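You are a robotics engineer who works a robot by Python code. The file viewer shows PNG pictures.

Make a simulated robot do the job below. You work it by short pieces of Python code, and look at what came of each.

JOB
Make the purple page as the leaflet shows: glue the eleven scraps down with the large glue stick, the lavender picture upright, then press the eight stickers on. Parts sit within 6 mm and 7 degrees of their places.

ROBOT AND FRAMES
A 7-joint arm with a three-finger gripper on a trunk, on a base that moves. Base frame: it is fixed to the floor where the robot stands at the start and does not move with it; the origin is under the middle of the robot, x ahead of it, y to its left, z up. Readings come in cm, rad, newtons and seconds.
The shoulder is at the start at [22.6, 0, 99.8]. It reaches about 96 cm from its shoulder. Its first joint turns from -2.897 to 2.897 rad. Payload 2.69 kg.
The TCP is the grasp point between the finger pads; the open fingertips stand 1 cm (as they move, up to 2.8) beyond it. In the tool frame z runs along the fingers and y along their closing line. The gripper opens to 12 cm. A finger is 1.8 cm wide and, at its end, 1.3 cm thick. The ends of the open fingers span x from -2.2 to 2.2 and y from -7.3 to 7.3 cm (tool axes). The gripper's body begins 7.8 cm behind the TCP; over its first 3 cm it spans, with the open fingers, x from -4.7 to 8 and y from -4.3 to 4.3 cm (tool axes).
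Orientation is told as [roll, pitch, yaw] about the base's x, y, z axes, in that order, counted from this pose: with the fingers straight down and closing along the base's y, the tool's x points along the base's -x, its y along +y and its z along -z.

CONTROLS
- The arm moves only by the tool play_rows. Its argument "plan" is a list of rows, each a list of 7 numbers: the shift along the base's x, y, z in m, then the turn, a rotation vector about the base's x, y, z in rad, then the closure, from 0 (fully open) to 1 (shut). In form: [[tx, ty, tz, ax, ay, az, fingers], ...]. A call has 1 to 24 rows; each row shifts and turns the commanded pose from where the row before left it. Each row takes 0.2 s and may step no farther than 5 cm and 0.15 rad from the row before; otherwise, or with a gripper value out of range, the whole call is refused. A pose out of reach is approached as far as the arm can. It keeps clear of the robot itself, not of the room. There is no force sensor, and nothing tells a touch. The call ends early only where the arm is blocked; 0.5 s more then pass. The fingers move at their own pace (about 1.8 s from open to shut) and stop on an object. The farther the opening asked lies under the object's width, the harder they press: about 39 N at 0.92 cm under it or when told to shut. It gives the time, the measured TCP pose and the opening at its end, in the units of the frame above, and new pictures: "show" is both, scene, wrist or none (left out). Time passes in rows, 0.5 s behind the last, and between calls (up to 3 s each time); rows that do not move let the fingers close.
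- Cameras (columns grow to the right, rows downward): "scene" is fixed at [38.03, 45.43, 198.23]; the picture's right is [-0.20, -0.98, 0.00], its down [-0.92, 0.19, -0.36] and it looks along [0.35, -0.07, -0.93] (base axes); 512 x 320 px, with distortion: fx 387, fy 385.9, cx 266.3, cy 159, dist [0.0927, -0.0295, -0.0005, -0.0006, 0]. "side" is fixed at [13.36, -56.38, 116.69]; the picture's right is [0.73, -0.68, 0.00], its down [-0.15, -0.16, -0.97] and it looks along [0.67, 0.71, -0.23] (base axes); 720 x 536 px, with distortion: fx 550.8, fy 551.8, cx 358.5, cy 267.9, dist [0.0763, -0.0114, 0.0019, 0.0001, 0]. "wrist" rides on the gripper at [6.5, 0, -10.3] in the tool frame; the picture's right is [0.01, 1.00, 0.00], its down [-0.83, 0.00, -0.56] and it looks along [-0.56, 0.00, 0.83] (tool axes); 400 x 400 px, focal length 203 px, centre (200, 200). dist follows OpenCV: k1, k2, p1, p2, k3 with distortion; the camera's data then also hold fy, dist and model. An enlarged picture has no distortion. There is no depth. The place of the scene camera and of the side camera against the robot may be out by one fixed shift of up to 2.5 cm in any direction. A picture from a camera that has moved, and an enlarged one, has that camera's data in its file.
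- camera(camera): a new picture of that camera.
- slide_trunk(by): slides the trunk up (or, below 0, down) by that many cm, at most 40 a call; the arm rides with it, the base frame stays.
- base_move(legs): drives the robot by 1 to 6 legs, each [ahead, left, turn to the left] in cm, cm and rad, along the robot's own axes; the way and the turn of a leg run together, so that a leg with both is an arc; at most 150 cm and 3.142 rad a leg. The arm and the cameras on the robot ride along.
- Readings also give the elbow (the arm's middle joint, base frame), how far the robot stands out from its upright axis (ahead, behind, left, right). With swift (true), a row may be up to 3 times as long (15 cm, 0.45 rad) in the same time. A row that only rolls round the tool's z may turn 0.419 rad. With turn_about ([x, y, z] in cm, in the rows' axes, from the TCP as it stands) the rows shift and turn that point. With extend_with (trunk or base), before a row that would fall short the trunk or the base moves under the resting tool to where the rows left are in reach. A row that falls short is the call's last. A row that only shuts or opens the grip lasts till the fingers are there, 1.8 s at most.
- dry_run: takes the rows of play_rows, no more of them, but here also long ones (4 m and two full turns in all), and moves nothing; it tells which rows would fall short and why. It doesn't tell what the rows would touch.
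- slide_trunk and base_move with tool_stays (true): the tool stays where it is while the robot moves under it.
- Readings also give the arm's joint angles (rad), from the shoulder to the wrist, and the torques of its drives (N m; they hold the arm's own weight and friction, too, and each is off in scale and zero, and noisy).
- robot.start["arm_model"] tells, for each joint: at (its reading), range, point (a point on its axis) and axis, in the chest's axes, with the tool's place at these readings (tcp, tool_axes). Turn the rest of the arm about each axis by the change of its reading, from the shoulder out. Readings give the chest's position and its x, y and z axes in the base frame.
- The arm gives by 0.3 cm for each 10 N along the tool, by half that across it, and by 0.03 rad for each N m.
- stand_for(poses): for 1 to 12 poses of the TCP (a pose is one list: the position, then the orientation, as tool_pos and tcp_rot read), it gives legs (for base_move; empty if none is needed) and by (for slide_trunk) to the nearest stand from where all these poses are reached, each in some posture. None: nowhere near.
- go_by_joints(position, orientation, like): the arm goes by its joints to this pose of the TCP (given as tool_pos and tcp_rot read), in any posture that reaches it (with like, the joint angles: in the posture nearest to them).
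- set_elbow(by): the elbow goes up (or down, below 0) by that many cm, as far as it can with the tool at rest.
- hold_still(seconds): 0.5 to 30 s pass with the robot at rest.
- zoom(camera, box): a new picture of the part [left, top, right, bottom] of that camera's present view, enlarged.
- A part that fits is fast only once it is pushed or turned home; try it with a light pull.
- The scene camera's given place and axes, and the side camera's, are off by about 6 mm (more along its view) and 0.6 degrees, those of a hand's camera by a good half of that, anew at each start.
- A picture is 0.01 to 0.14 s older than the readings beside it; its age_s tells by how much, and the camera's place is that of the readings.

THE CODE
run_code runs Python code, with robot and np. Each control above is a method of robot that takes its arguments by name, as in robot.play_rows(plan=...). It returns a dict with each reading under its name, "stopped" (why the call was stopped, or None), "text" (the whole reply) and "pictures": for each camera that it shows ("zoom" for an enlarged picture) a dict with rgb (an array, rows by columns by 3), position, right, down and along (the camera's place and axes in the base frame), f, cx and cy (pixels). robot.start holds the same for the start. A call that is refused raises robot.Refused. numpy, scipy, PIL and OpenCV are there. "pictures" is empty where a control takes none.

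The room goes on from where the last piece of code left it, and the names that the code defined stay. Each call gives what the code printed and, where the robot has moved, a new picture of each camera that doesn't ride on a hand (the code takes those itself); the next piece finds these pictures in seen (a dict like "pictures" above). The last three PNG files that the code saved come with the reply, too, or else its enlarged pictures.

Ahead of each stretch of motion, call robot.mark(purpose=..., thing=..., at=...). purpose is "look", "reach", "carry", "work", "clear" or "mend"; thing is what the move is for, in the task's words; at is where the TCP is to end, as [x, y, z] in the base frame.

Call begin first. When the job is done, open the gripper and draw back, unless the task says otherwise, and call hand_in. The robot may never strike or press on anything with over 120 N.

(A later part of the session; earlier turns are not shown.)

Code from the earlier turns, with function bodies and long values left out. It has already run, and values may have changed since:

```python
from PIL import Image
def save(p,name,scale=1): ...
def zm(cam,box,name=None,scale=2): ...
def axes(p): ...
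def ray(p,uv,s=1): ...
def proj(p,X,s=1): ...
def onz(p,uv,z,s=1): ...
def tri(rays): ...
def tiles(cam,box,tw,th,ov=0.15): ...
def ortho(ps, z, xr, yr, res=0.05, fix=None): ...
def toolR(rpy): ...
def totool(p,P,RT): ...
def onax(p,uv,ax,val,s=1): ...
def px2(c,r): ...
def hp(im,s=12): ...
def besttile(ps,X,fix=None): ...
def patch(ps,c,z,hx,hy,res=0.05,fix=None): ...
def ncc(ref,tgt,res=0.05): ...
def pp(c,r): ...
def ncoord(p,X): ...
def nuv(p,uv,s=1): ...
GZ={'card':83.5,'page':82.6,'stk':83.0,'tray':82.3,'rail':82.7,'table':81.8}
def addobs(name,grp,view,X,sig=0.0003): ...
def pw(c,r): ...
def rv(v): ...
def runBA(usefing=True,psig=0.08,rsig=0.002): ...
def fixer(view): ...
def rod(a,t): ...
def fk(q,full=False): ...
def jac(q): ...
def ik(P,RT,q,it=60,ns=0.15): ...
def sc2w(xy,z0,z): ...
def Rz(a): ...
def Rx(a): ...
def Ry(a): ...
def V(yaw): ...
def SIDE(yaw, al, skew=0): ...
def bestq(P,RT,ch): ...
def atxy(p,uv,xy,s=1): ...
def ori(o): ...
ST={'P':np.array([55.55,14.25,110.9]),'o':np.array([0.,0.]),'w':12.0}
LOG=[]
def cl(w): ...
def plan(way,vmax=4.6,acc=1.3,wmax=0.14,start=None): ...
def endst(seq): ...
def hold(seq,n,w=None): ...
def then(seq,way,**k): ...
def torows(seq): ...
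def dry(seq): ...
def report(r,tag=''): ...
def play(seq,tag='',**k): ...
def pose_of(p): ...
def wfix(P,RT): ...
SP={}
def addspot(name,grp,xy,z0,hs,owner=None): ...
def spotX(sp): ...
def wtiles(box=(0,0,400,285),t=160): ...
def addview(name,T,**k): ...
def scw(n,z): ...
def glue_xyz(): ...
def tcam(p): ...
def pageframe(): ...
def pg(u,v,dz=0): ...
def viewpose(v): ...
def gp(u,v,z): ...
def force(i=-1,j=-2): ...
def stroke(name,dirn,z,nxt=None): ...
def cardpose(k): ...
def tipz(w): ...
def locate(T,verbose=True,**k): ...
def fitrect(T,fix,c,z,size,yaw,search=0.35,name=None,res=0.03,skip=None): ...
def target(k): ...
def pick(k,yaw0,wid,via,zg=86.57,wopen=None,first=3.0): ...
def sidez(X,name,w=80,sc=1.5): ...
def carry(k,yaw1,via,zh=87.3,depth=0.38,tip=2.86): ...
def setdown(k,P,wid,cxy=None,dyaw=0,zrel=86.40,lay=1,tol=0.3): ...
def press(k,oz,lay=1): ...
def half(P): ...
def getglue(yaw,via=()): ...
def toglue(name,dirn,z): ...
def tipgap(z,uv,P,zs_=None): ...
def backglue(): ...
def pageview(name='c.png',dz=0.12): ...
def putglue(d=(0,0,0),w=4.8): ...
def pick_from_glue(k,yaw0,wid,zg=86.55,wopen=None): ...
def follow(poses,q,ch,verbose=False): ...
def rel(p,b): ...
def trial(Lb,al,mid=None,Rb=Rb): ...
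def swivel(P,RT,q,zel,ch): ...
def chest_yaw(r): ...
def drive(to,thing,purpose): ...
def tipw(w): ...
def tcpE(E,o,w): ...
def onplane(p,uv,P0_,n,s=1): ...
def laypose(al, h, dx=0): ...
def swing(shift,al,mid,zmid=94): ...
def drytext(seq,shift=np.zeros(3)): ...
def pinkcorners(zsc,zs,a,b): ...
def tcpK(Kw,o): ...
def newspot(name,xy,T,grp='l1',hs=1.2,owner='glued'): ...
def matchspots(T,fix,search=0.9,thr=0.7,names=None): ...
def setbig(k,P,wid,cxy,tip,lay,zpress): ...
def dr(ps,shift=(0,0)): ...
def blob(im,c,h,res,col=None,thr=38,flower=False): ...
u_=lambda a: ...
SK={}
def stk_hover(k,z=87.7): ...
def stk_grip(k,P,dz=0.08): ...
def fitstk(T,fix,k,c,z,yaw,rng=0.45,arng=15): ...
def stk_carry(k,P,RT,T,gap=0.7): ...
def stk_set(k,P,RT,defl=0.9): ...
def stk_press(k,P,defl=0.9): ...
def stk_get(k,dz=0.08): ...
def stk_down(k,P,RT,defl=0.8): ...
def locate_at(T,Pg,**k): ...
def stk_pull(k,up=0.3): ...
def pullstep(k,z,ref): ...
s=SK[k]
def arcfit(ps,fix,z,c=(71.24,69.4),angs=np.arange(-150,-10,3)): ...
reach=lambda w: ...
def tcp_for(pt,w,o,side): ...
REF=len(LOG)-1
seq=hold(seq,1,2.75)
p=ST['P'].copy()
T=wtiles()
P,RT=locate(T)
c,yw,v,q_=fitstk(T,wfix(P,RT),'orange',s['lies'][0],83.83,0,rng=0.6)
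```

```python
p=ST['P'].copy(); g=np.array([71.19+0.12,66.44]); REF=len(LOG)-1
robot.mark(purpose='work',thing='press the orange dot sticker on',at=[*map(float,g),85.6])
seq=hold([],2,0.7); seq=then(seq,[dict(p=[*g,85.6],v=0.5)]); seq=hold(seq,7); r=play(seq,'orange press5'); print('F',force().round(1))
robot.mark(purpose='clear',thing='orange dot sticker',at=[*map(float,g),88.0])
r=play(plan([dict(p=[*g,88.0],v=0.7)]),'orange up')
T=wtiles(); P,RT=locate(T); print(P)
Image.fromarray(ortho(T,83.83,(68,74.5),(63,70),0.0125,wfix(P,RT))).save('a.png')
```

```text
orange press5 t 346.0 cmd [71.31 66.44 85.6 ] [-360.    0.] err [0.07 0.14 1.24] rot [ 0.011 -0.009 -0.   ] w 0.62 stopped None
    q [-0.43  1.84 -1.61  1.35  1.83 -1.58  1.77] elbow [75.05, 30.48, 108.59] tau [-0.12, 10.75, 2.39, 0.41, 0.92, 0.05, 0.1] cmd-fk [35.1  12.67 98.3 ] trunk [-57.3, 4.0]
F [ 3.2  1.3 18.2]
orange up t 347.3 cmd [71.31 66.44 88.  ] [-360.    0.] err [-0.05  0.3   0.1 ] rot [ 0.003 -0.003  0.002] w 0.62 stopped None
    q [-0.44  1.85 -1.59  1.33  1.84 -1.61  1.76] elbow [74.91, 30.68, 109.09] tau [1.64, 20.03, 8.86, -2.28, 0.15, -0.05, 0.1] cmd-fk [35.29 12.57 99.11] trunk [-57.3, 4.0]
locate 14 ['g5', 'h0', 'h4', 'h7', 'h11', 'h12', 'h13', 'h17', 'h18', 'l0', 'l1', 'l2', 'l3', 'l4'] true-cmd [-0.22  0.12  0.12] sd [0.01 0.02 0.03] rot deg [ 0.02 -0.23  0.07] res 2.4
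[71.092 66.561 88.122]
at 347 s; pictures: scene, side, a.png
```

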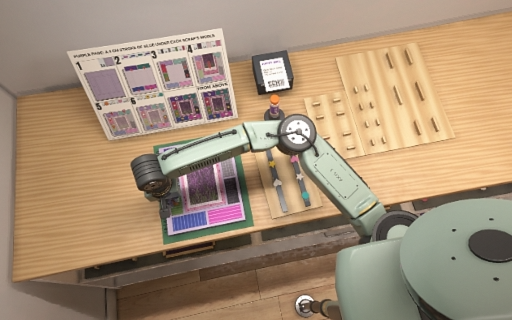

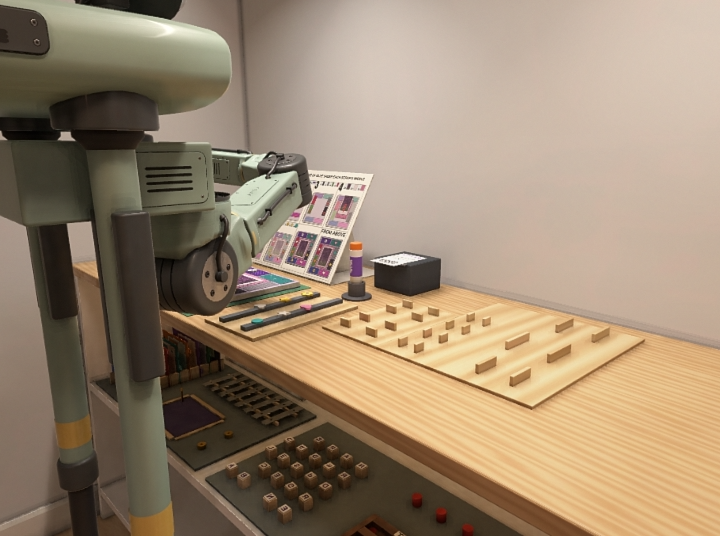

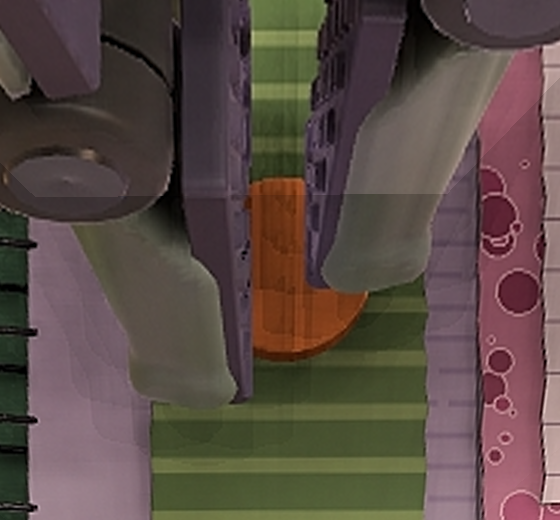

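```python
g=np.array([71.19+0.16,66.44-0.06+0.35])
robot.mark(purpose='work',thing='try whether the orange dot sticker holds',at=[float(g[0]),float(g[1]+0.45),86.5])
seq=hold([],2,3.4); seq=then(seq,[dict(p=[*g,87.5],v=0.6,r=0.2),dict(p=[*g,86.5],v=0.5)]); r=play(seq,'orange beside'); REF=len(LOG)-1
T=wtiles(); P,RT=locate(T); c,yw,v,q_=fitstk(T,wfix(P,RT),'orange',s['lies'][0],83.83,0,rng=0.6); loc=RT.T@(np.r_[c,83.83]-P); print(P.round(2),c.round(3),'in tool',loc.round(2))
gap=r['gripper_width']/2-1.08+(loc[1]-0.02); print('gap',gap); Ta,Pa,Ra=T,P,RT
assert 0<gap<0.6
r=play(hold(plan([dict(p=ST['P']+[0,gap+0.22,0],v=0.3)]),1),'orange nudge'); print('F',force().round(1))
T=wtiles(); P,RT=locate(T); c,yw,v,q_=fitstk(T,wfix(P,RT),'orange',s['lies'][0],83.83,0,rng=0.6); print(P.round(2),c.round(3),'in tool',(RT.T@(np.r_[c,83.83]-P)).round(2))
Image.fromarray(np.hstack([ortho(Ta,83.83,(68,74.5),(63,70),0.0125,wfix(Pa,Ra)),ortho(T,83.83,(68,74.5),(63,70),0.0125,wfix(P,RT))])).save('a.png')
```

```text
orange beside t 349.2 cmd [71.35 66.73 86.5 ] [-360.    0.] err [0.08 0.17 0.1 ] rot [ 0.003 -0.003  0.002] w 3.37 stopped None
    q [-0.44  1.83 -1.6   1.34  1.82 -1.6   1.76] elbow [74.96, 30.94, 108.12] tau [0.94, 19.5, 8.41, -2.38, -0.01, 0.17, 0.03] cmd-fk [35.25 12.68 99.17] trunk [-57.3, 4.0]
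locate 16 ['g5', 'g6', 'g9', 'h0', 'h4', 'h7', 'h8', 'h9', 'h11', 'h12', 'h17', 'h18', 'l0', 'l1', 'l2', 'l4'] true-cmd [-0.14 -0.05  0.19] sd [0.01 0.01 0.02] rot deg [ 0.15 -0.29  0.15] res 4.7
[71.21 66.68 86.69] [71.189 66.431] in tool [ 0.03 -0.26  2.86]
gap 0.32457511628239705
orange nudge t 349.9 cmd [71.35 67.27 86.5 ] [-360.    0.] err [0.09 0.21 0.25] rot [ 0.002 -0.003  0.002] w 3.37 stopped None
    q [-0.46  1.82 -1.61  1.31  1.82 -1.6   1.76] elbow [74.54, 31.45, 108.28] tau [0.99, 19.74, 8.49, -2.24, 0.02, 0.06, 0.1] cmd-fk [35.17 12.74 99.18] trunk [-57.3, 4.0]
F [ 0.1  0.5 -0.5]
locate 13 ['g5', 'g6', 'g9', 'h0', 'h4', 'h9', 'h11', 'h12', 'h17', 'h18', 'l1', 'l2', 'l4'] true-cmd [-0.15 -0.05  0.2 ] sd [0.01 0.01 0.02] rot deg [ 0.14 -0.29  0.23] res 2.9
[71.2  67.22 86.7 ] [71.157 66.616] in tool [ 0.06 -0.61  2.87]
at 350 s; pictures: scene, side, a.png
```

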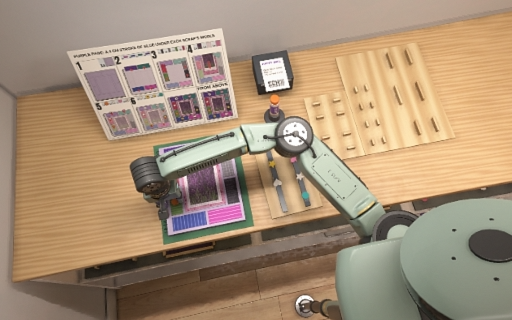

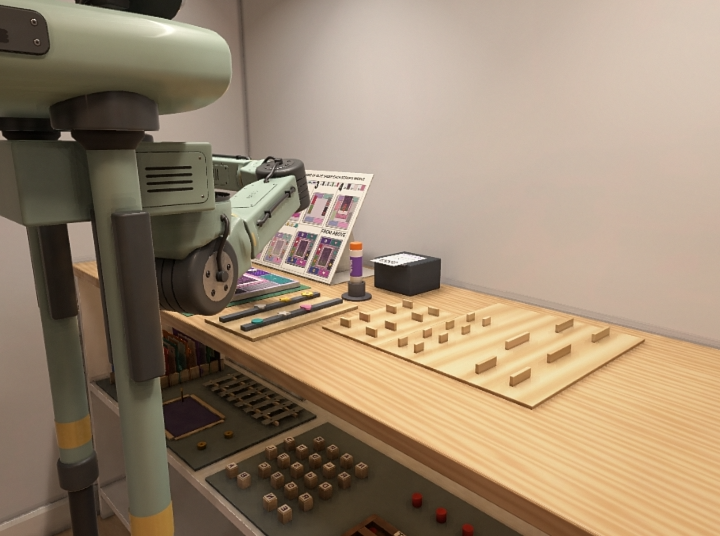

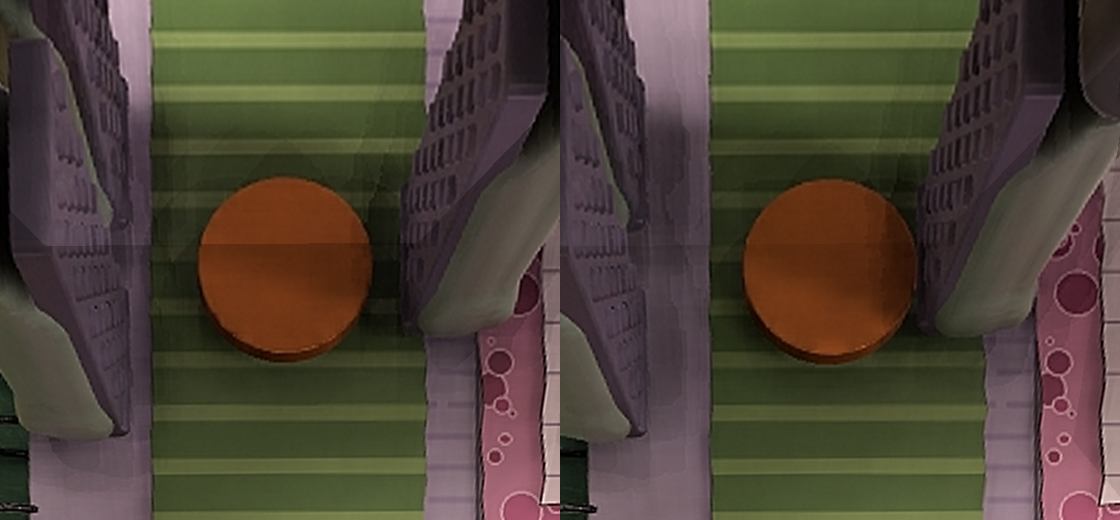

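```python
p=ST['P'].copy()
robot.mark(purpose='work',thing='try whether the orange dot sticker holds',at=(p+[0,-0.55,0]).tolist())
seq=hold(plan([dict(p=p+[0,0.15,0],v=0.3)]),1); seq=then(seq,[dict(p=p+[0,-0.55,0],v=0.4)]); r=play(seq,'orange back')
T=wtiles(); P,RT=locate(T); c,yw,v,q_=fitstk(T,wfix(P,RT),'orange',s['lies'][0],83.83,0,rng=0.6); print(P.round(2),c.round(3),'in tool',(RT.T@(np.r_[c,83.83]-P)).round(2))
Image.fromarray(ortho(T,83.83,(68,74.5),(63,70),0.0125,wfix(P,RT))).save('a.png')
```

```text
orange back t 351.1 cmd [71.35 66.72 86.5 ] [-360.    0.] err [0.02 0.07 0.25] rot [ 0.003 -0.003  0.002] w 3.37 stopped None
    q [-0.44  1.83 -1.61  1.34  1.82 -1.59  1.76] elbow [74.79, 30.81, 108.7] tau [0.75, 19.7, 8.43, -2.0, 0.05, 0.07, 0.04] cmd-fk [35.14 12.71 99.4 ] trunk [-57.3, 4.0]
locate 16 ['g5', 'g6', 'g9', 'h0', 'h4', 'h7', 'h8', 'h9', 'h11', 'h12', 'h17', 'h18', 'l0', 'l1', 'l2', 'l4'] true-cmd [-0.14 -0.01  0.19] sd [0.01 0.01 0.02] rot deg [ 0.17 -0.31  0.15] res 5.2
[71.21 66.71 86.69] [71.136 66.808] in tool [0.08 0.09 2.86]
at 351 s; pictures: scene, side, a.png
```

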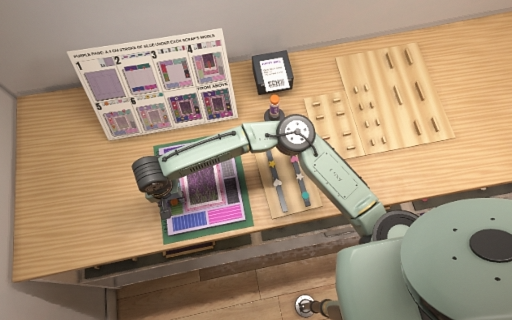

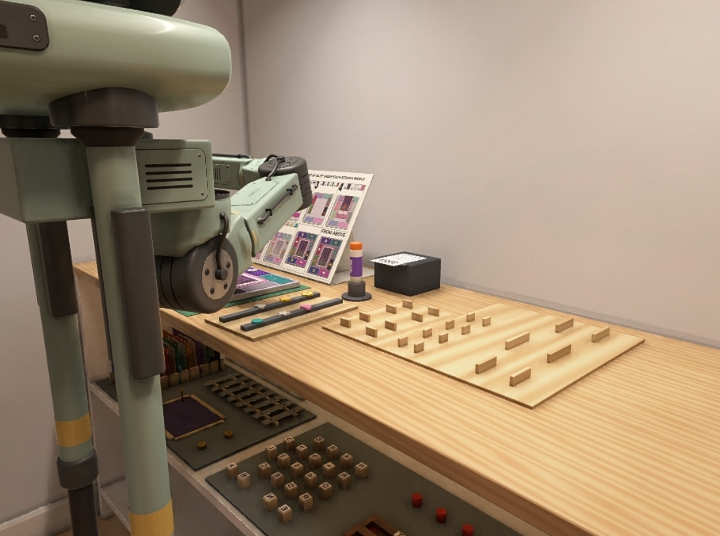

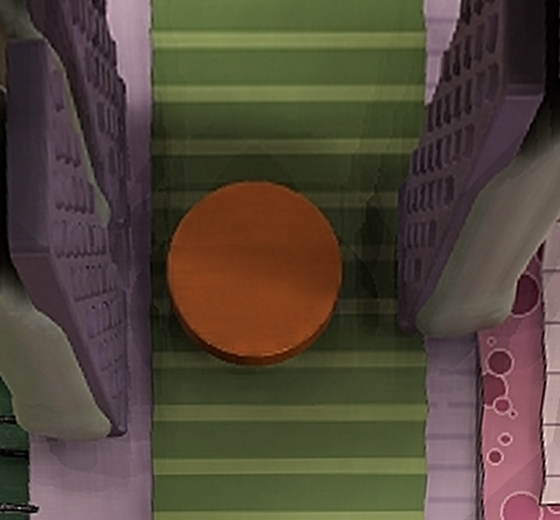

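```python
X,ty,sz=target('green'); fg0=fitrect(T,wfix(P,RT),X[:2],GZ['l1'],sz,ty,search=0.3); print('green before',fg0)
p=ST['P'].copy()
robot.mark(purpose='mend',thing='check that the green scrap is fast',at=[float(p[0]),69.0,86.3])
seq=plan([dict(p=p+[-0.04,0.07,0],v=0.4)]); seq=hold(seq,2,1.4)
seq=then(seq,[dict(p=[p[0],p[1]+0.1,87.1],v=0.6,r=0.3),dict(p=[p[0],69.5,87.1],v=0.9,r=0.3),dict(p=[p[0],69.5,86.32],v=0.4)]); r=play(seq,'dot beside green'); print('F',force(-1,REF-len(LOG)).round(1))
T=wtiles(); P,RT=locate(T); c,yw,v,q_=fitstk(T,wfix(P,RT),'orange',P[:2],83.71,0,rng=0.4); print(P.round(2),c.round(3),'in tool',(RT.T@(np.r_[c,83.71]-P)).round(2))
Ta,Pa,Ra=T,P,RT
Image.fromarray(ortho(T,83.42,(66.5,76),(63,72),0.0125,wfix(P,RT))).save('a.png')
```

```text
green before (array([71.186, 66.379]), np.float64(-0.019383113914777123), array([-0.005, -0.052]), [21, 21, 32, 41])
dot beside green t 353.6 cmd [71.35 69.5  86.32] [-360.    0.] err [0.03 0.24 0.15] rot [ 0.005 -0.003  0.002] w 2.15 stopped None
    q [-0.53  1.8  -1.62  1.21  1.8  -1.61  1.72] elbow [73.38, 33.5, 107.61] tau [1.35, 19.33, 7.42, -1.52, 0.14, 0.1, 0.05] cmd-fk [35.21 12.69 99.41] trunk [-57.3, 4.0]
F [0.5 0.6 1.2]
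locate 8 ['g5', 'h4', 'h11', 'h18', 'l1', 'l2', 'l3', 'l4'] true-cmd [-0.17 -0.03  0.22] sd [0.02 0.02 0.04] rot deg [ 0.22 -0.33  0.27] res 2.5
[71.18 69.47 86.54] [71.159 69.509] in tool [0.04 0.02 2.83]
at 354 s; pictures: scene, side, a.png
```

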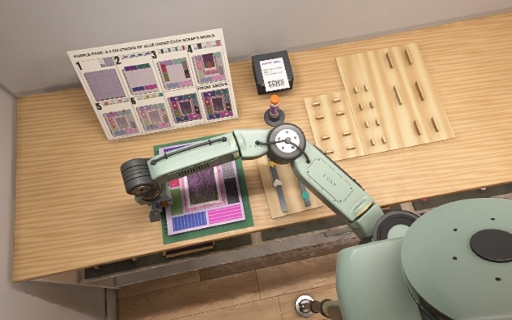

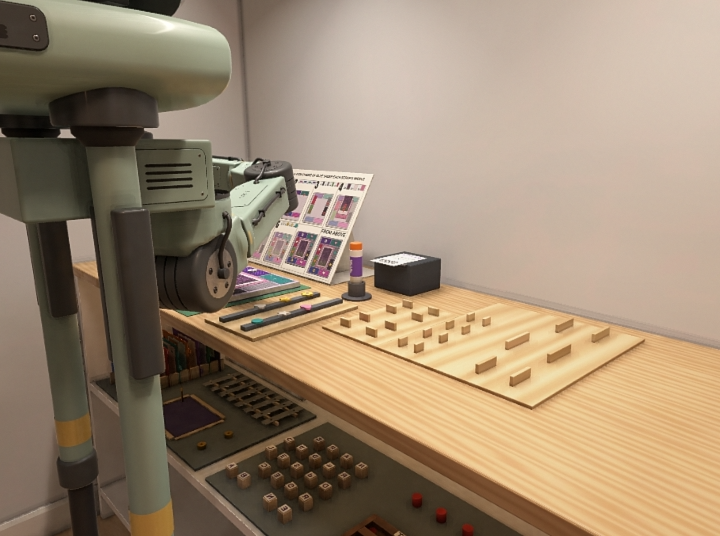

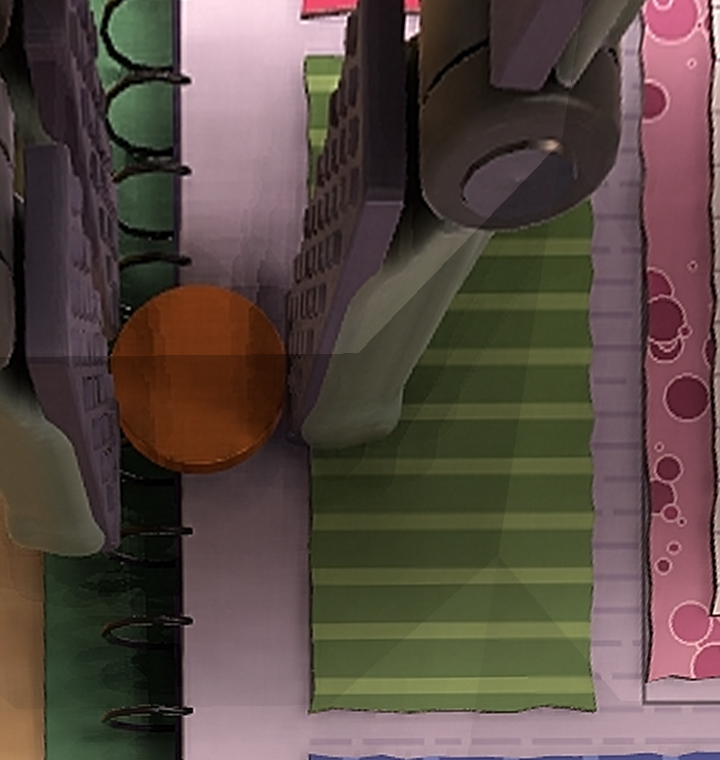

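```python
p=ST['P'].copy()
r=play(hold(plan([dict(p=p+[0,-0.5,-0.03],v=0.25)]),1),'touch green'); print('F',force().round(1))
T=wtiles(); P,RT=locate(T); c,yw,v,q_=fitstk(T,wfix(P,RT),'orange',P[:2],83.71,0,rng=0.4); print(P.round(2),c.round(3),'in tool',(RT.T@(np.r_[c,83.71]-P)).round(2))
print(fitrect(Ta,wfix(Pa,Ra),X[:2],GZ['l1'],sz,ty,search=0.35)); print(fitrect(T,wfix(P,RT),X[:2],GZ['l1'],sz,ty,search=0.35))
Image.fromarray(ortho(T,83.42,(66.5,76),(63,72),0.0125,wfix(P,RT))).save('a.png')
```

```text
touch green t 354.3 cmd [71.35 69.   86.29] [-360.    0.] err [0.   0.39 0.3 ] rot [ 0.009 -0.005 -0.   ] w 2.15 stopped None
    q [-0.51  1.8  -1.61  1.24  1.8  -1.6   1.74] elbow [73.62, 33.17, 107.7] tau [1.22, 18.05, 6.46, -1.11, 0.63, -1.47, 0.07] cmd-fk [35.3  12.54 99.38] trunk [-57.3, 4.0]
F [1.2 6.6 0.8]
locate 7 ['g5', 'h4', 'h11', 'l1', 'l2', 'l3', 'l4'] true-cmd [-0.26  0.2   0.21] sd [0.02 0.02 0.05] rot deg [ 0.45 -0.28  0.29] res 2.0
[71.09 69.2  86.5 ] [71.038 69.256] in tool [0.07 0.03 2.79]
(array([71.205, 66.38 ]), np.float64(0.20447888888970417), array([ 0.027, -0.036]), [21, 5, 42, 35])
(array([71.182, 66.387]), np.float64(0.1877855457824663), array([-0.017, -0.048]), [21, 6, 40, 43])
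at 354 s; pictures: scene, side, a.png
```

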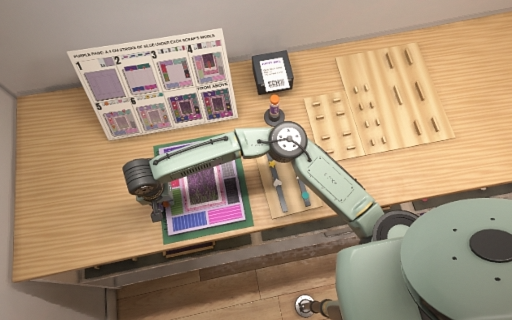

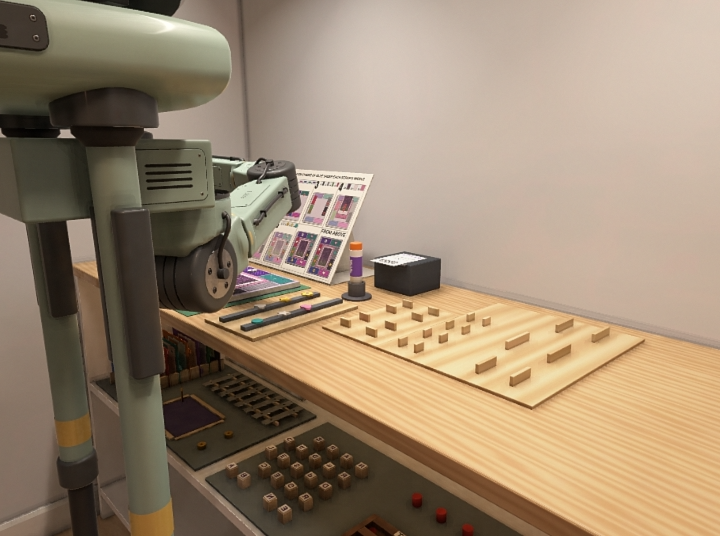

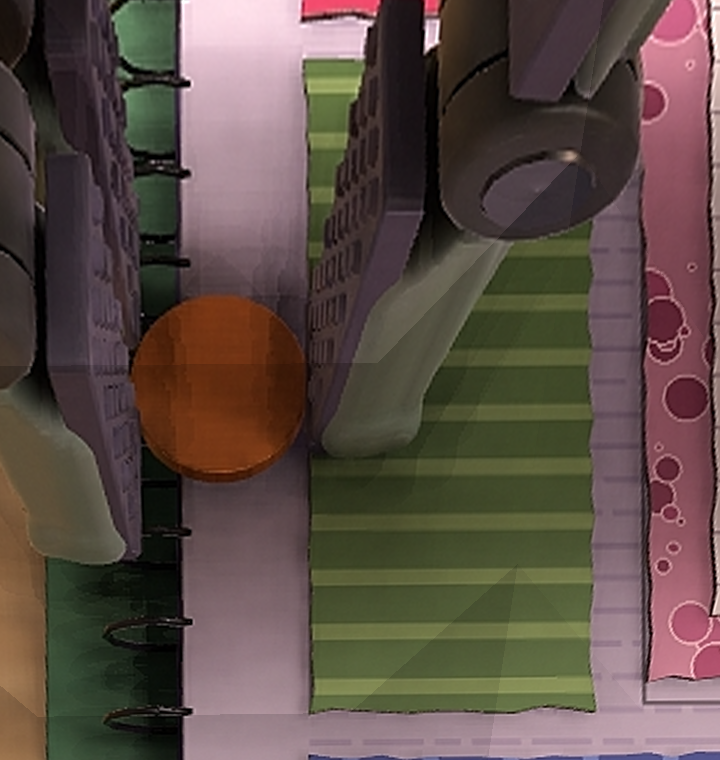

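```python
k='orange'; s['loc']=np.array([0.04,0.02,2.84]); p=ST['P'].copy(); X=target('green')[0]
e=np.r_[X[:2]+[0.12,0.0],87.25]
robot.mark(purpose='mend',thing='press the orange dot sticker on again',at=e.tolist())
way=[dict(p=p+[0,0.25,0.8],v=0.6,r=0.3,o=ST['o']),dict(p=[p[0],68.2,92.5],r=2),dict(p=[e[0],e[1],92.0],r=2),dict(p=[e[0],e[1],88.3],o=(-180,0)),dict(p=e,v=0.7)]
seq=plan(way); print(len(seq)); r=play(seq,'orange turned'); REF=len(LOG)-1
T=wtiles(); P,RT=locate(T); E=P+RT@s['loc']; c,yw,v,q_=fitstk(T,wfix(P,RT),k,E[:2],E[2],0); print(P.round(2),E.round(2),c.round(2)); s['over']=(c,yw,E[2])
Image.fromarray(ortho(T,83.83,(66.5,76),(62,71),0.0125,wfix(P,RT))).save('a.png')
```

```text
26
orange turned t 359.7 cmd [71.35 66.44 88.46] [-182.8    0. ] err [-0.02  0.16  0.05] rot [-0.004  0.003 -0.004] w 2.15 stopped None
    q [-0.44  1.72 -1.44  1.32  1.69 -1.74 -1.31] elbow [75.09, 31.23, 105.5] tau [1.38, 20.62, 8.53, -0.7, 0.09, 0.02, 0.11] cmd-fk [35.13 12.76 99.77] trunk [-57.3, 4.0]
orange turned t 360.6 cmd [71.35 66.44 87.25] [-180.    0.] err [-0.02  0.27 -0.03] rot [-0.006  0.002 -0.   ] w 2.15 stopped None
    q [-0.44  1.7  -1.44  1.34  1.67 -1.73 -1.36] elbow [75.46, 31.27, 105.08] tau [1.51, 19.49, 8.74, -0.55, -0.02, 0.13, 0.15] cmd-fk [35.18 12.69 99.77] trunk [-57.3, 4.0]
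locate 10 ['g6', 'h0', 'h3', 'h5', 'h8', 'h9', 'h10', 'l0', 'l2', 'l3'] true-cmd [0.12 0.07 0.06] sd [0.02 0.02 0.03] rot deg [-0.28  0.58 -0.02] res 3.1
[71.47 66.5  87.31] [71.48 66.47 84.47] [71.46 66.44]
at 361 s; pictures: scene, side, a.png
```

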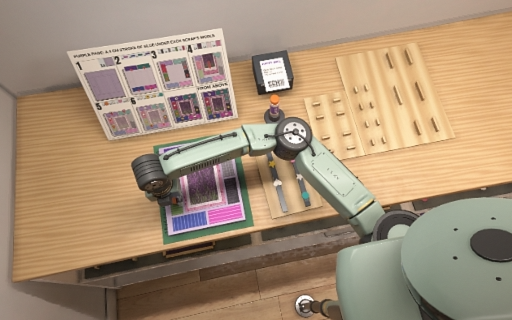

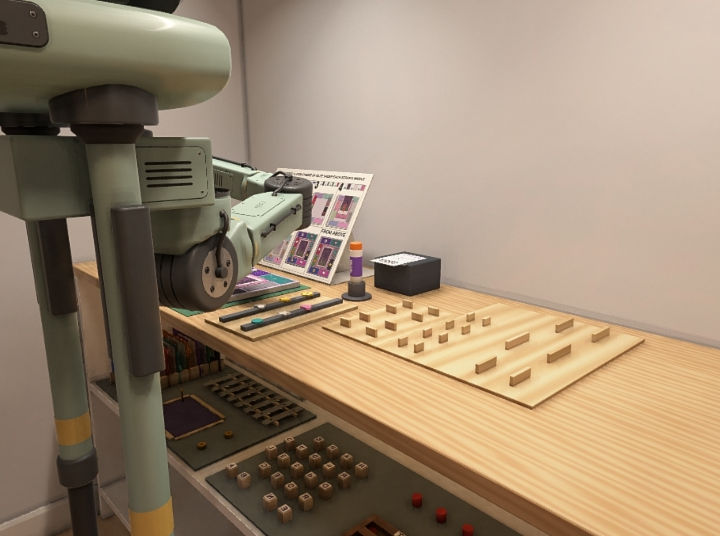

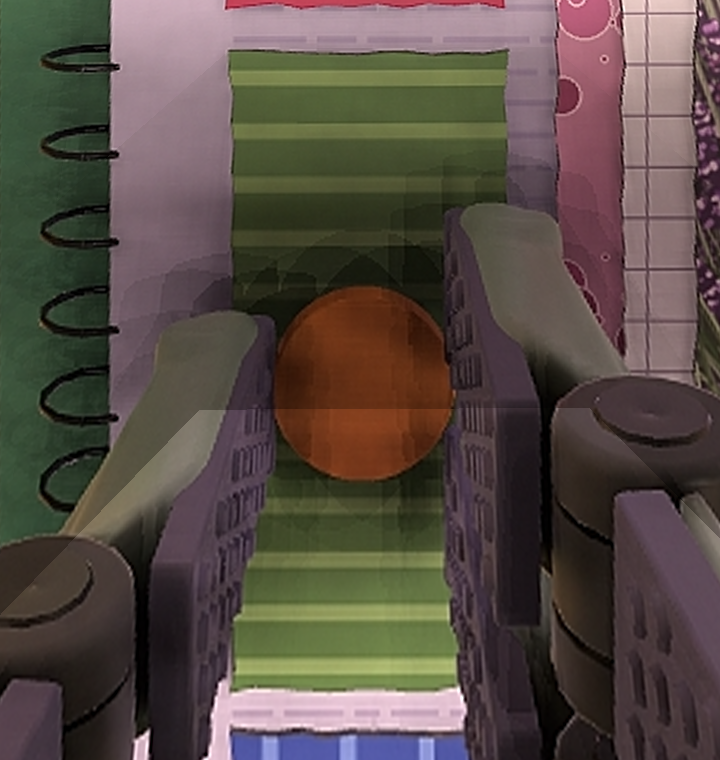

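```python
T,P,RT=stk_down('orange',P,RT,1.0); print(SK['orange']['z0'])
T,P,RT=pullstep('orange',SK['orange']['z0']+0.1,REF)
Image.fromarray(ortho(T,83.83,(68,74.5),(63,70),0.0125,wfix(P,RT))).save('a.png')
```

```text
orange press t 362.2 cmd [71.21 66.43 85.61] [-180.    0.] err [0.03 0.15 1.13] rot [-0.001 -0.001 -0.004] w 2.15 stopped None
    q [-0.44  1.69 -1.44  1.35  1.66 -1.72 -1.35] elbow [75.88, 31.22, 104.41] tau [0.47, 11.1, 2.45, 0.29, 0.31, 0.45, 0.09] cmd-fk [35.17 12.59 98.88] trunk [-57.3, 4.0]
F [ 1.6 -1.  17.7]
locate 2 ['h8', 'h9'] true-cmd [0.   0.03 1.09] sd [0.03 0.03 0.19] rot deg [-0.   -0.03 -0.01] res 1.6
true z 86.7 lies [71.22 66.44] off [-0.01  0.01] -0.0 0.058 in tool [0.01 0.02 2.87]
86.60691812646043
orange pull t 363.3 cmd [71.21 66.43 86.71] [-180.    0.] err [0.04 0.1  0.16] rot [-0.004  0.003  0.001] w 2.15 stopped None
    q [-0.44  1.69 -1.44  1.34  1.66 -1.73 -1.35] elbow [75.88, 31.22, 104.41] tau [0.92, 20.24, 8.96, -0.59, 0.11, -0.09, 0.05] cmd-fk [35.2  12.73 99.79] trunk [-57.3, 4.0]
F [ 0.4  0.9 -1.5]
locate 10 ['g6', 'h0', 'h5', 'h8', 'h9', 'h10', 'l0', 'l1', 'l2', 'l3'] true-cmd [-0.03  0.02  0.04] sd [0.02 0.01 0.03] rot deg [-0.15  0.43 -0.  ] res 4.3
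true [71.3  66.4  86.75] cmd [71.21 66.43 86.71] sticker if flat [71.26  66.361]
at 363 s; pictures: scene, side, b.png, a.png
```

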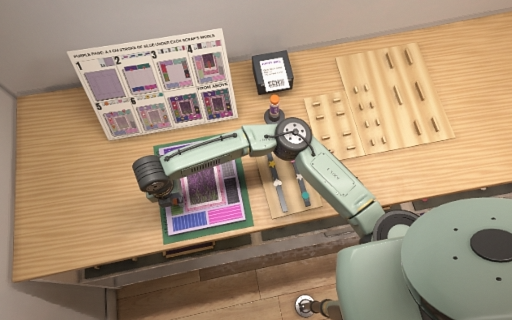

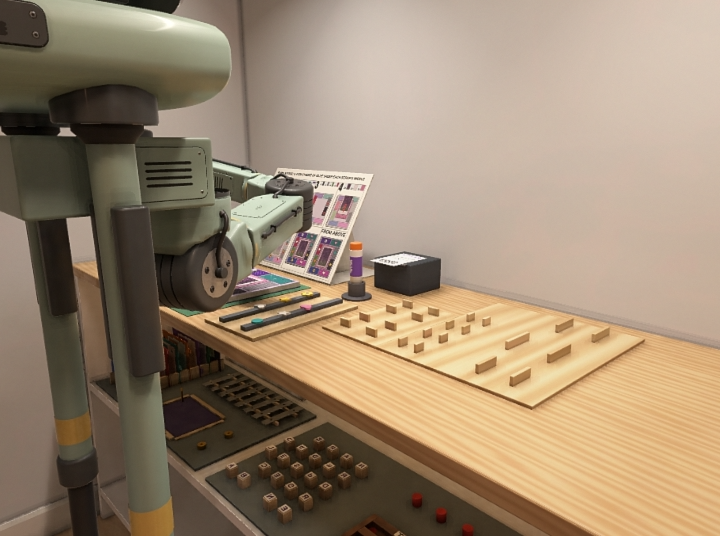

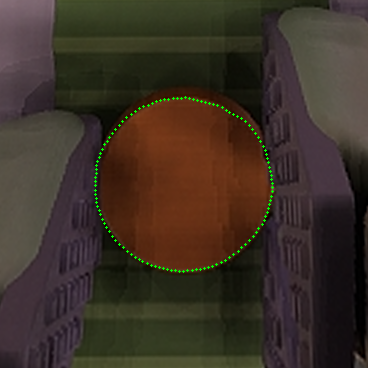

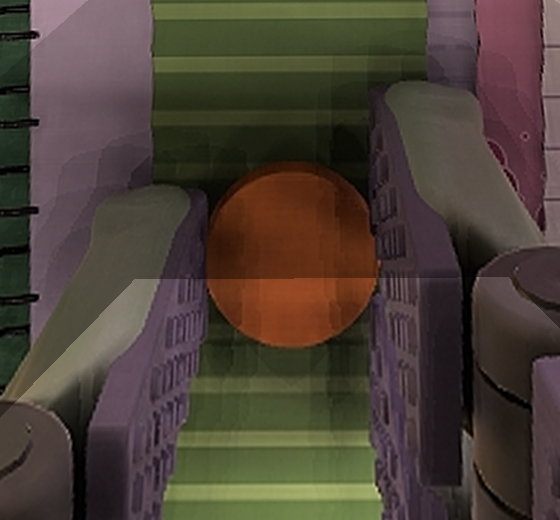

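```python
T,P,RT=pullstep('orange',86.87,REF)
Image.fromarray(ortho(T,83.83,(68,74.5),(63,70),0.0125,wfix(P,RT))).save('a.png')
```

```text
orange pull t 364.0 cmd [71.21 66.43 86.87] [-180.    0.] err [-0.03  0.23  0.08] rot [-0.004  0.003  0.001] w 2.15 stopped None
    q [-0.44  1.71 -1.46  1.34  1.69 -1.72 -1.35] elbow [75.73, 31.26, 105.06] tau [1.16, 19.73, 8.94, -0.55, 0.04, 0.02, 0.12] cmd-fk [35.13 12.65 99.34] trunk [-57.3, 4.0]
F [ 0.2  0.4 -0.6]
locate 9 ['g6', 'h0', 'h5', 'h8', 'h9', 'h10', 'l0', 'l1', 'l3'] true-cmd [-0.02  0.04  0.12] sd [0.02 0.02 0.04] rot deg [-0.17  0.46 -0.01] res 3.4
true [71.27 66.52 86.95] cmd [71.21 66.43 86.87] sticker if flat [71.156 66.481]
at 364 s; pictures: scene, side, a.png
```

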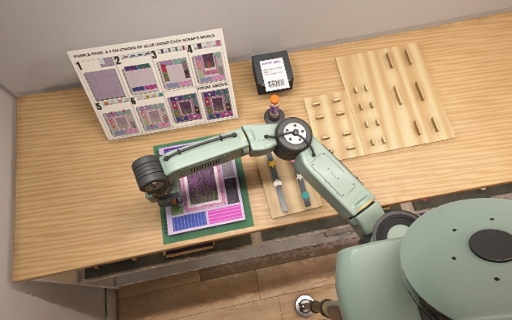

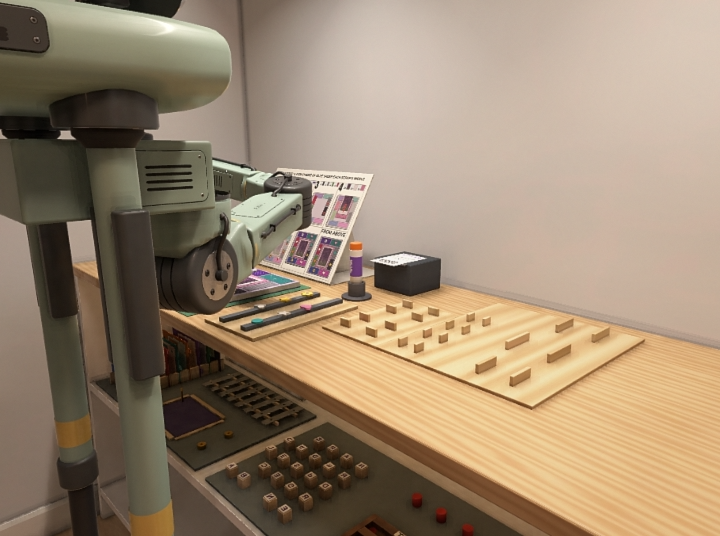

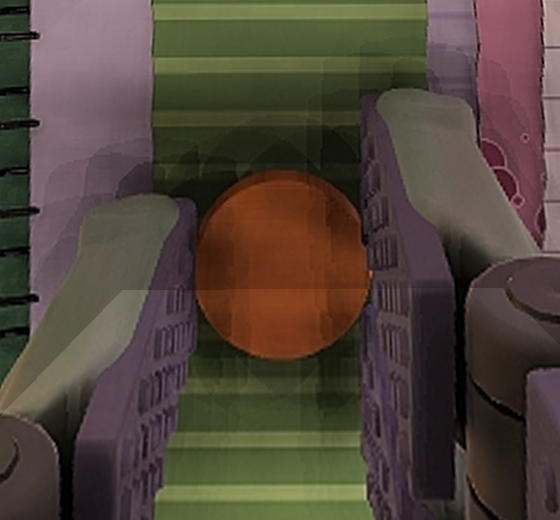

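```python
p=ST['P'].copy(); e=np.array([84.05-0.08,62.87-0.03,86.8])
robot.mark(purpose='mend',thing='check that the white flower sticker is fast',at=e.tolist())
seq=plan([dict(p=p+[0,0,1.2],v=1,r=0.5),dict(p=[p[0]+1.5,p[1],90.5],r=3),dict(p=[e[0]-1,e[1],90.5],r=3),dict(p=[e[0],e[1],87.8],v=1.5),dict(p=e,v=0.5)]); r=play(seq,'by flower'); REF=len(LOG)-1
def look_fl():
    T=wtiles(); P,RT=locate(T); E=P+RT@s['loc']; c=fitstk(T,wfix(P,RT),'orange',E[:2],E[2],0,rng=0.2)[0]; f,yw,v,q_=fitstk(T,wfix(P,RT),'wflower',[86.68,63.27],83.83,0,rng=0.3,arng=6)
    pet=f-0.89*u_(yw); print('P',P.round(3),'dot',c.round(3),'under',round(E[2]-0.41,2),'flower',f.round(3),round(yw,2),'gap',round(np.linalg.norm(pet-c)-1.1-0.45,3))
    Image.fromarray(ortho(T,83.83,(81.5,90),(59.5,67),0.0125,wfix(P,RT))).save('a.png'); return T,P,RT
T,P,RT=look_fl()
```

```text
by flower t 366.7 cmd [83.97 62.84 86.8 ] [-180.    0.] err [ 0.01  0.23 -0.01] rot [-0.004  0.003  0.001] w 2.15 stopped None
    q [-0.34  1.7  -1.45  1.13  1.64 -1.74 -1.66] elbow [77.07, 28.06, 104.33] tau [1.44, 21.54, 8.0, -0.39, -0.02, 0.01, 0.09] cmd-fk [35.18 12.56 99.58] trunk [-57.3, 4.0]
locate 13 ['g0', 'g3', 'g4', 'g7', 'g9', 'h6', 'h7', 'h8', 'h13', 'h14', 'h15', 'h18', 'l4'] true-cmd [-0.    0.07  0.06] sd [0.01 0.01 0.02] rot deg [-0.07  0.37 -0.05] res 4.1
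P [83.97  62.914 86.862] dot [83.979 62.896] under 83.61 flower [86.66 63.25] 0.0 gap 0.276
at 367 s; pictures: scene, side, a.png
```

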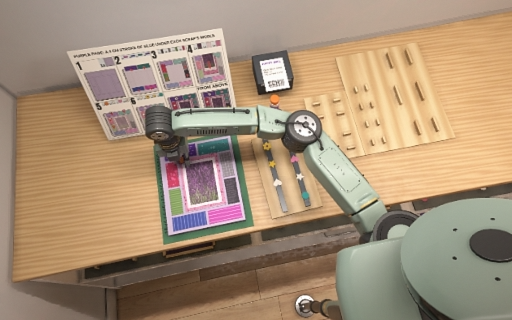

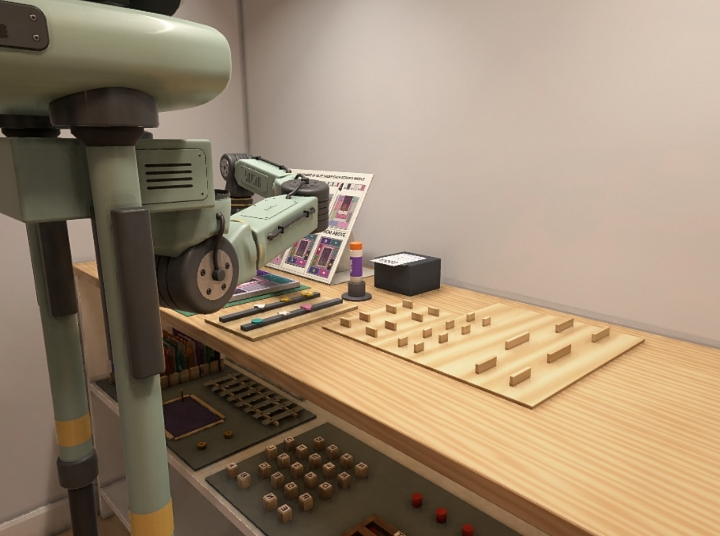

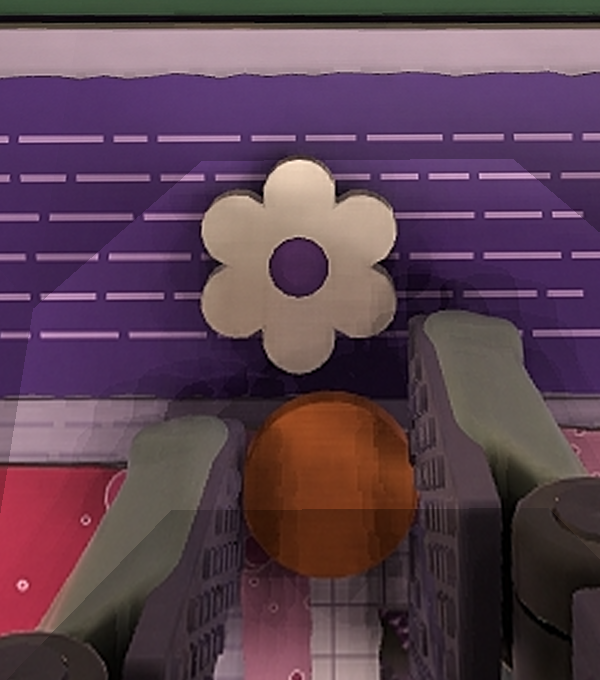

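```python
for dx in (0.24,0.07,0.07,0.07):
    r=play([(ST['P']+[dx,0,0],ST['o'].copy(),ST['w'])],'touch flower'); F=force(-1,REF-len(LOG)); print('F',F.round(2))
    T=wtiles(); P,RT=locate(T,verbose=False); E=P+RT@s['loc']; c=fitstk(T,wfix(P,RT),'orange',E[:2],E[2],0,rng=0.2)[0]; f,yw,v,q_=fitstk(T,wfix(P,RT),'wflower',[86.68,63.27],83.83,0,rng=0.3,arng=6)
    print('   P',P.round(3),'dot',c.round(3),'flower',f.round(3),round(yw,2),'gap',round(np.linalg.norm(f-0.89*u_(yw)-c)-1.55,3))
    if F[0]<-1.3 or f[0]>86.66+0.05: break
Image.fromarray(ortho(T,83.83,(81.5,90),(59.5,67),0.0125,wfix(P,RT))).save('a.png')
```

```text
touch flower t 367.2 cmd [84.21 62.84 86.8 ] [-180.    0.] err [0.   0.29 0.1 ] rot [-0.004  0.002  0.001] w 2.15 stopped None
    q [-0.35  1.7  -1.45  1.12  1.64 -1.74 -1.67] elbow [77.23, 28.39, 104.47] tau [1.38, 20.95, 8.06, -0.05, -0.02, 0.16, 0.12] cmd-fk [35.2  12.5  99.57] trunk [-57.3, 4.0]
F [ 0.02 -0.62  0.88]
   P [84.155 62.99  86.87 ] dot [84.165 62.975] flower [86.66 63.25] 0.0 gap 0.078
touch flower t 367.6 cmd [84.28 62.84 86.8 ] [-180.    0.] err [0.03 0.28 0.12] rot [-0.004  0.002  0.001] w 2.15 stopped None
    q [-0.35  1.7  -1.45  1.12  1.64 -1.74 -1.67] elbow [77.23, 28.39, 104.47] tau [1.56, 20.88, 8.23, -0.98, 0.04, -0.02, 0.08] cmd-fk [35.15 12.52 99.56] trunk [-57.3, 4.0]
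F [0.05 0.13 0.61]
   P [84.254 62.946 86.872] dot [84.263 62.932] flower [86.66 63.25] 0.0 gap -0.01
touch flower t 368.0 cmd [84.35 62.84 86.8 ] [-180.    0.] err [0.01 0.27 0.11] rot [-0.006  0.004  0.   ] w 2.15 stopped None
    q [-0.35  1.7  -1.45  1.12  1.64 -1.74 -1.68] elbow [77.23, 28.39, 104.47] tau [1.07, 21.25, 8.12, -0.26, 0.04, 0.08, 0.07] cmd-fk [35.16 12.58 99.56] trunk [-57.3, 4.0]
F [ 0.29 -0.36  0.34]
   P [84.333 62.93  86.88 ] dot [84.341 62.913] flower [86.74 63.25] 0.0 gap -0.004
at 368 s; pictures: scene, side, a.png
```

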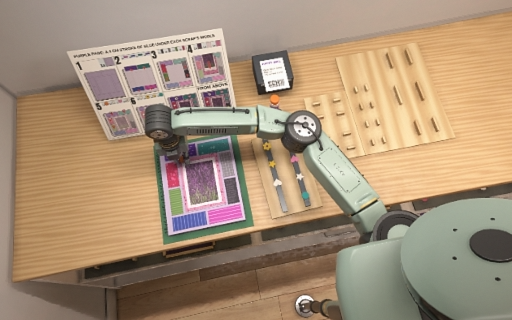

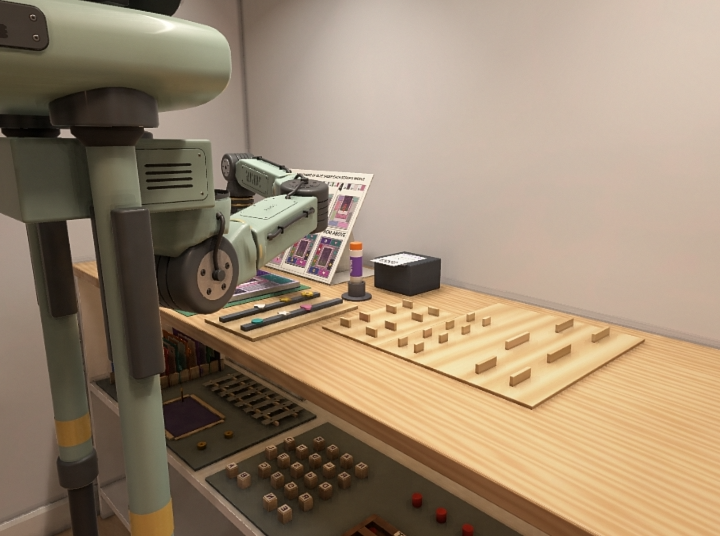

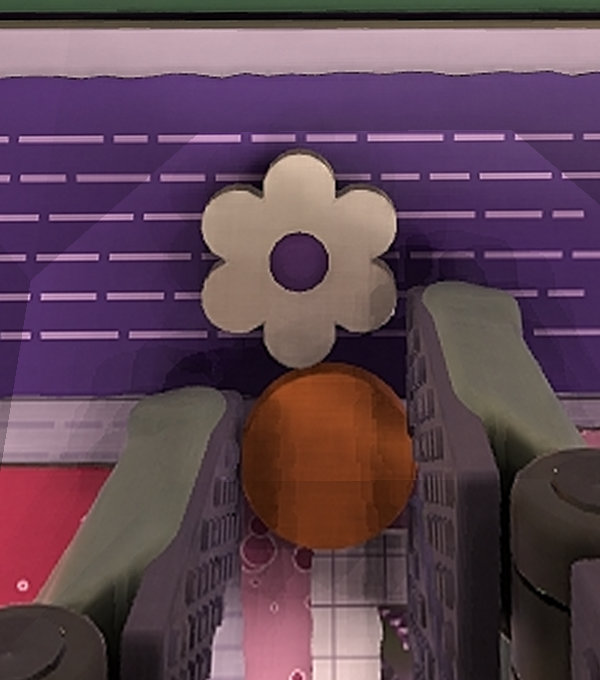

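```python
NOL=[n for n in SP if n[0]!='l']
X,ty,sz=target('lav'); xe=75.75+sz[0]/2; print(sz,xe)
p=ST['P'].copy(); e=np.array([xe+1.1+0.22,57.9,86.71])
robot.mark(purpose='mend',thing='check that the lavender picture is fast',at=e.tolist())
seq=plan([dict(p=[p[0]-0.4,p[1],87.6],v=0.8,r=0.4),dict(p=[e[0],e[1],87.6],v=1.6,r=0.5),dict(p=e,v=0.4)]); r=play(seq,'by lav'); print('F',force(-1,REF-len(LOG)).round(1))
def look_lav():
    T=wtiles(); P,RT=locate(T,names=NOL); E=P+RT@s['loc']; c=fitstk(T,wfix(P,RT),'orange',E[:2],E[2],0,rng=0.2)[0]
    m=matchspots(T,wfix(P,RT),names=['l%d'%i for i in range(6)]); print('P',P.round(3),'dot',c.round(3),'under',round(E[2]-0.41,2),'lav shift',[(x[0],x[4].round(3)) for x in m])
    Image.fromarray(ortho(T,83.66,(78,87),(51,65),0.016,wfix(P,RT))).save('a.png'); return T,P,RT,c
T,P,RT,c=look_lav()
gap=c[0]-1.1-xe; print('gap',gap); assert 0<gap<0.5
r=play(hold(plan([dict(p=ST['P']+[-gap-0.17,0,0],v=0.25)]),1),'touch lav'); print('F',force().round(1))
T,P,RT,c=look_lav()
```

```text
(13.2, 8.5) 82.35
by lav t 369.5 cmd [83.67 57.9  86.71] [-180.    0.] err [-0.13  0.19  0.12] rot [-0.006  0.004 -0.002] w 2.15 stopped None
    q [-0.19  1.68 -1.43  1.35  1.66 -1.74 -1.6 ] elbow [79.23, 22.66, 104.66] tau [1.38, 19.84, 8.39, -0.22, 0.11, 0.03, 0.07] cmd-fk [35.23 12.54 99.66] trunk [-57.3, 4.0]
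F [ 0.6 -0.1  1.8]
locate 15 ['g2', 'g3', 'g4', 'g5', 'g6', 'g9', 'h6', 'h9', 'h12', 'h13', 'h14', 'h15', 'h16', 'h17', 'h18'] true-cmd [-0.04  0.08  0.09] sd [0.01 0.02 0.01] rot deg [-0.41  0.26 -0.17] res 4.2
P [83.633 57.982 86.8  ] dot [83.651 57.946] under 83.55 lav shift [('l3', array([-0.081,  0.005]))]
gap 0.20127090630684563
touch lav t 370.2 cmd [83.3  57.9  86.71] [-180.    0.] err [-0.02  0.23 -0.01] rot [-0.006  0.003  0.   ] w 2.15 stopped None
    q [-0.18  1.68 -1.43  1.36  1.66 -1.74 -1.59] elbow [79.23, 22.66, 104.66] tau [0.36, 19.55, 8.89, 0.63, 0.58, 0.06, 0.05] cmd-fk [35.08 12.56 99.61] trunk [-57.3, 4.0]
F [ 2.1 -0.2 -0.3]
locate 15 ['g2', 'g3', 'g4', 'g5', 'g6', 'g9', 'h6', 'h9', 'h12', 'h13', 'h14', 'h15', 'h16', 'h17', 'h18'] true-cmd [0.06 0.12 0.07] sd [0.01 0.02 0.01] rot deg [-0.4   0.13 -0.17] res 4.1
P [83.359 58.016 86.782] dot [83.389 57.941] under 83.53 lav shift [('l3', array([-0.087,  0.01 ]))]
at 370 s; pictures: scene, side, a.png
```

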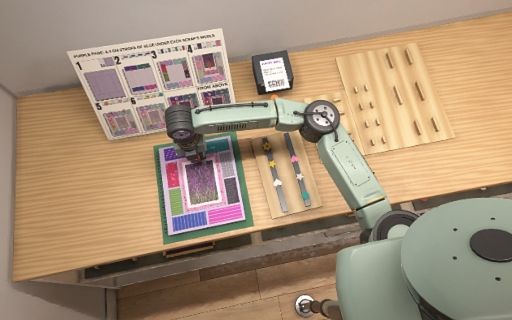

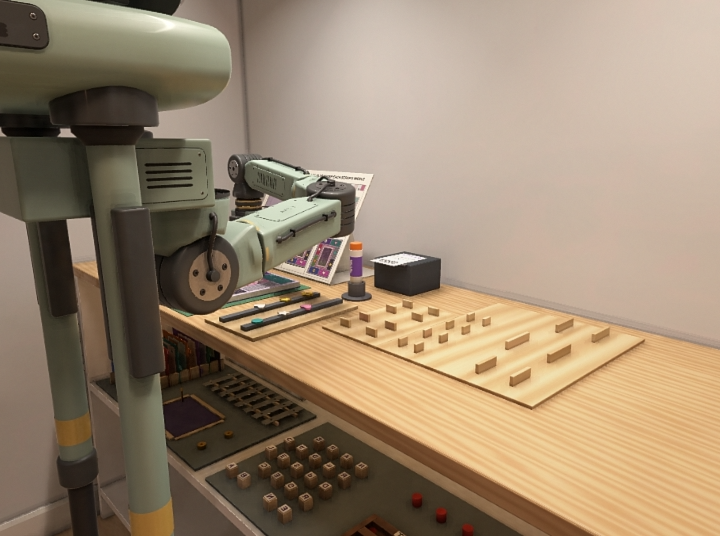

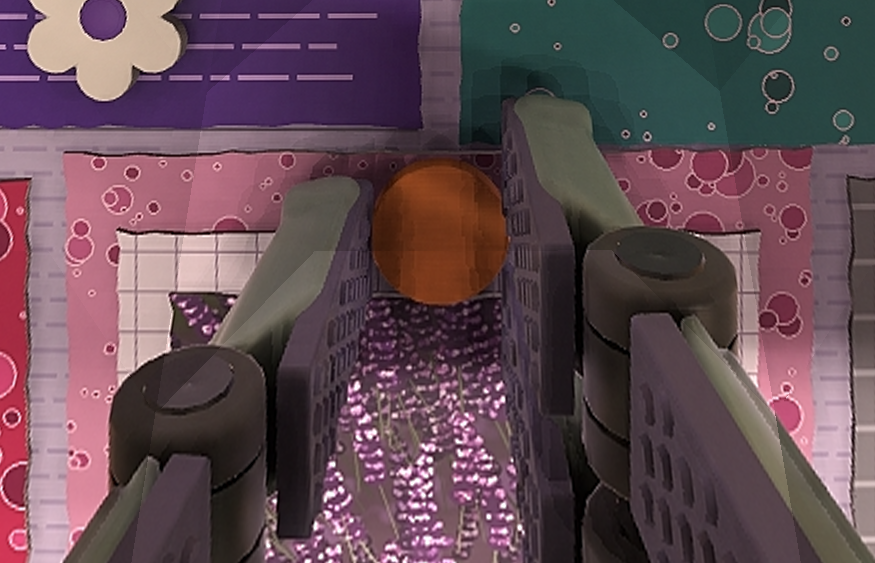

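```python
r=play(hold(plan([dict(p=ST['P']+[-0.13,0,0],v=0.25)]),1),'touch lav'); print('F',force(-1,-3).round(1))
T,P,RT,c=look_lav()
```

```text
touch lav t 370.7 cmd [83.17 57.9  86.71] [-180.    0.] err [0.09 0.22 0.  ] rot [-0.005 -0.002 -0.001] w 2.15 stopped None
    q [-0.18  1.68 -1.43  1.36  1.65 -1.74 -1.58] elbow [79.23, 22.66, 104.66] tau [-0.99, 19.18, 9.03, 0.8, 1.19, 0.03, 0.07] cmd-fk [34.96 12.56 99.62] trunk [-57.3, 4.0]
F [ 4.6 -0.1 -0.2]
locate 15 ['g2', 'g3', 'g4', 'g5', 'g6', 'g9', 'h6', 'h9', 'h12', 'h13', 'h14', 'h15', 'h16', 'h17', 'h18'] true-cmd [0.19 0.11 0.08] sd [0.01 0.02 0.01] rot deg [-0.36  0.03 -0.21] res 4.1
P [83.356 58.013 86.789] dot [83.392 57.941] under 83.54 lav shift [('l3', array([-0.099,  0.012]))]
at 371 s; pictures: scene, side, a.png
```

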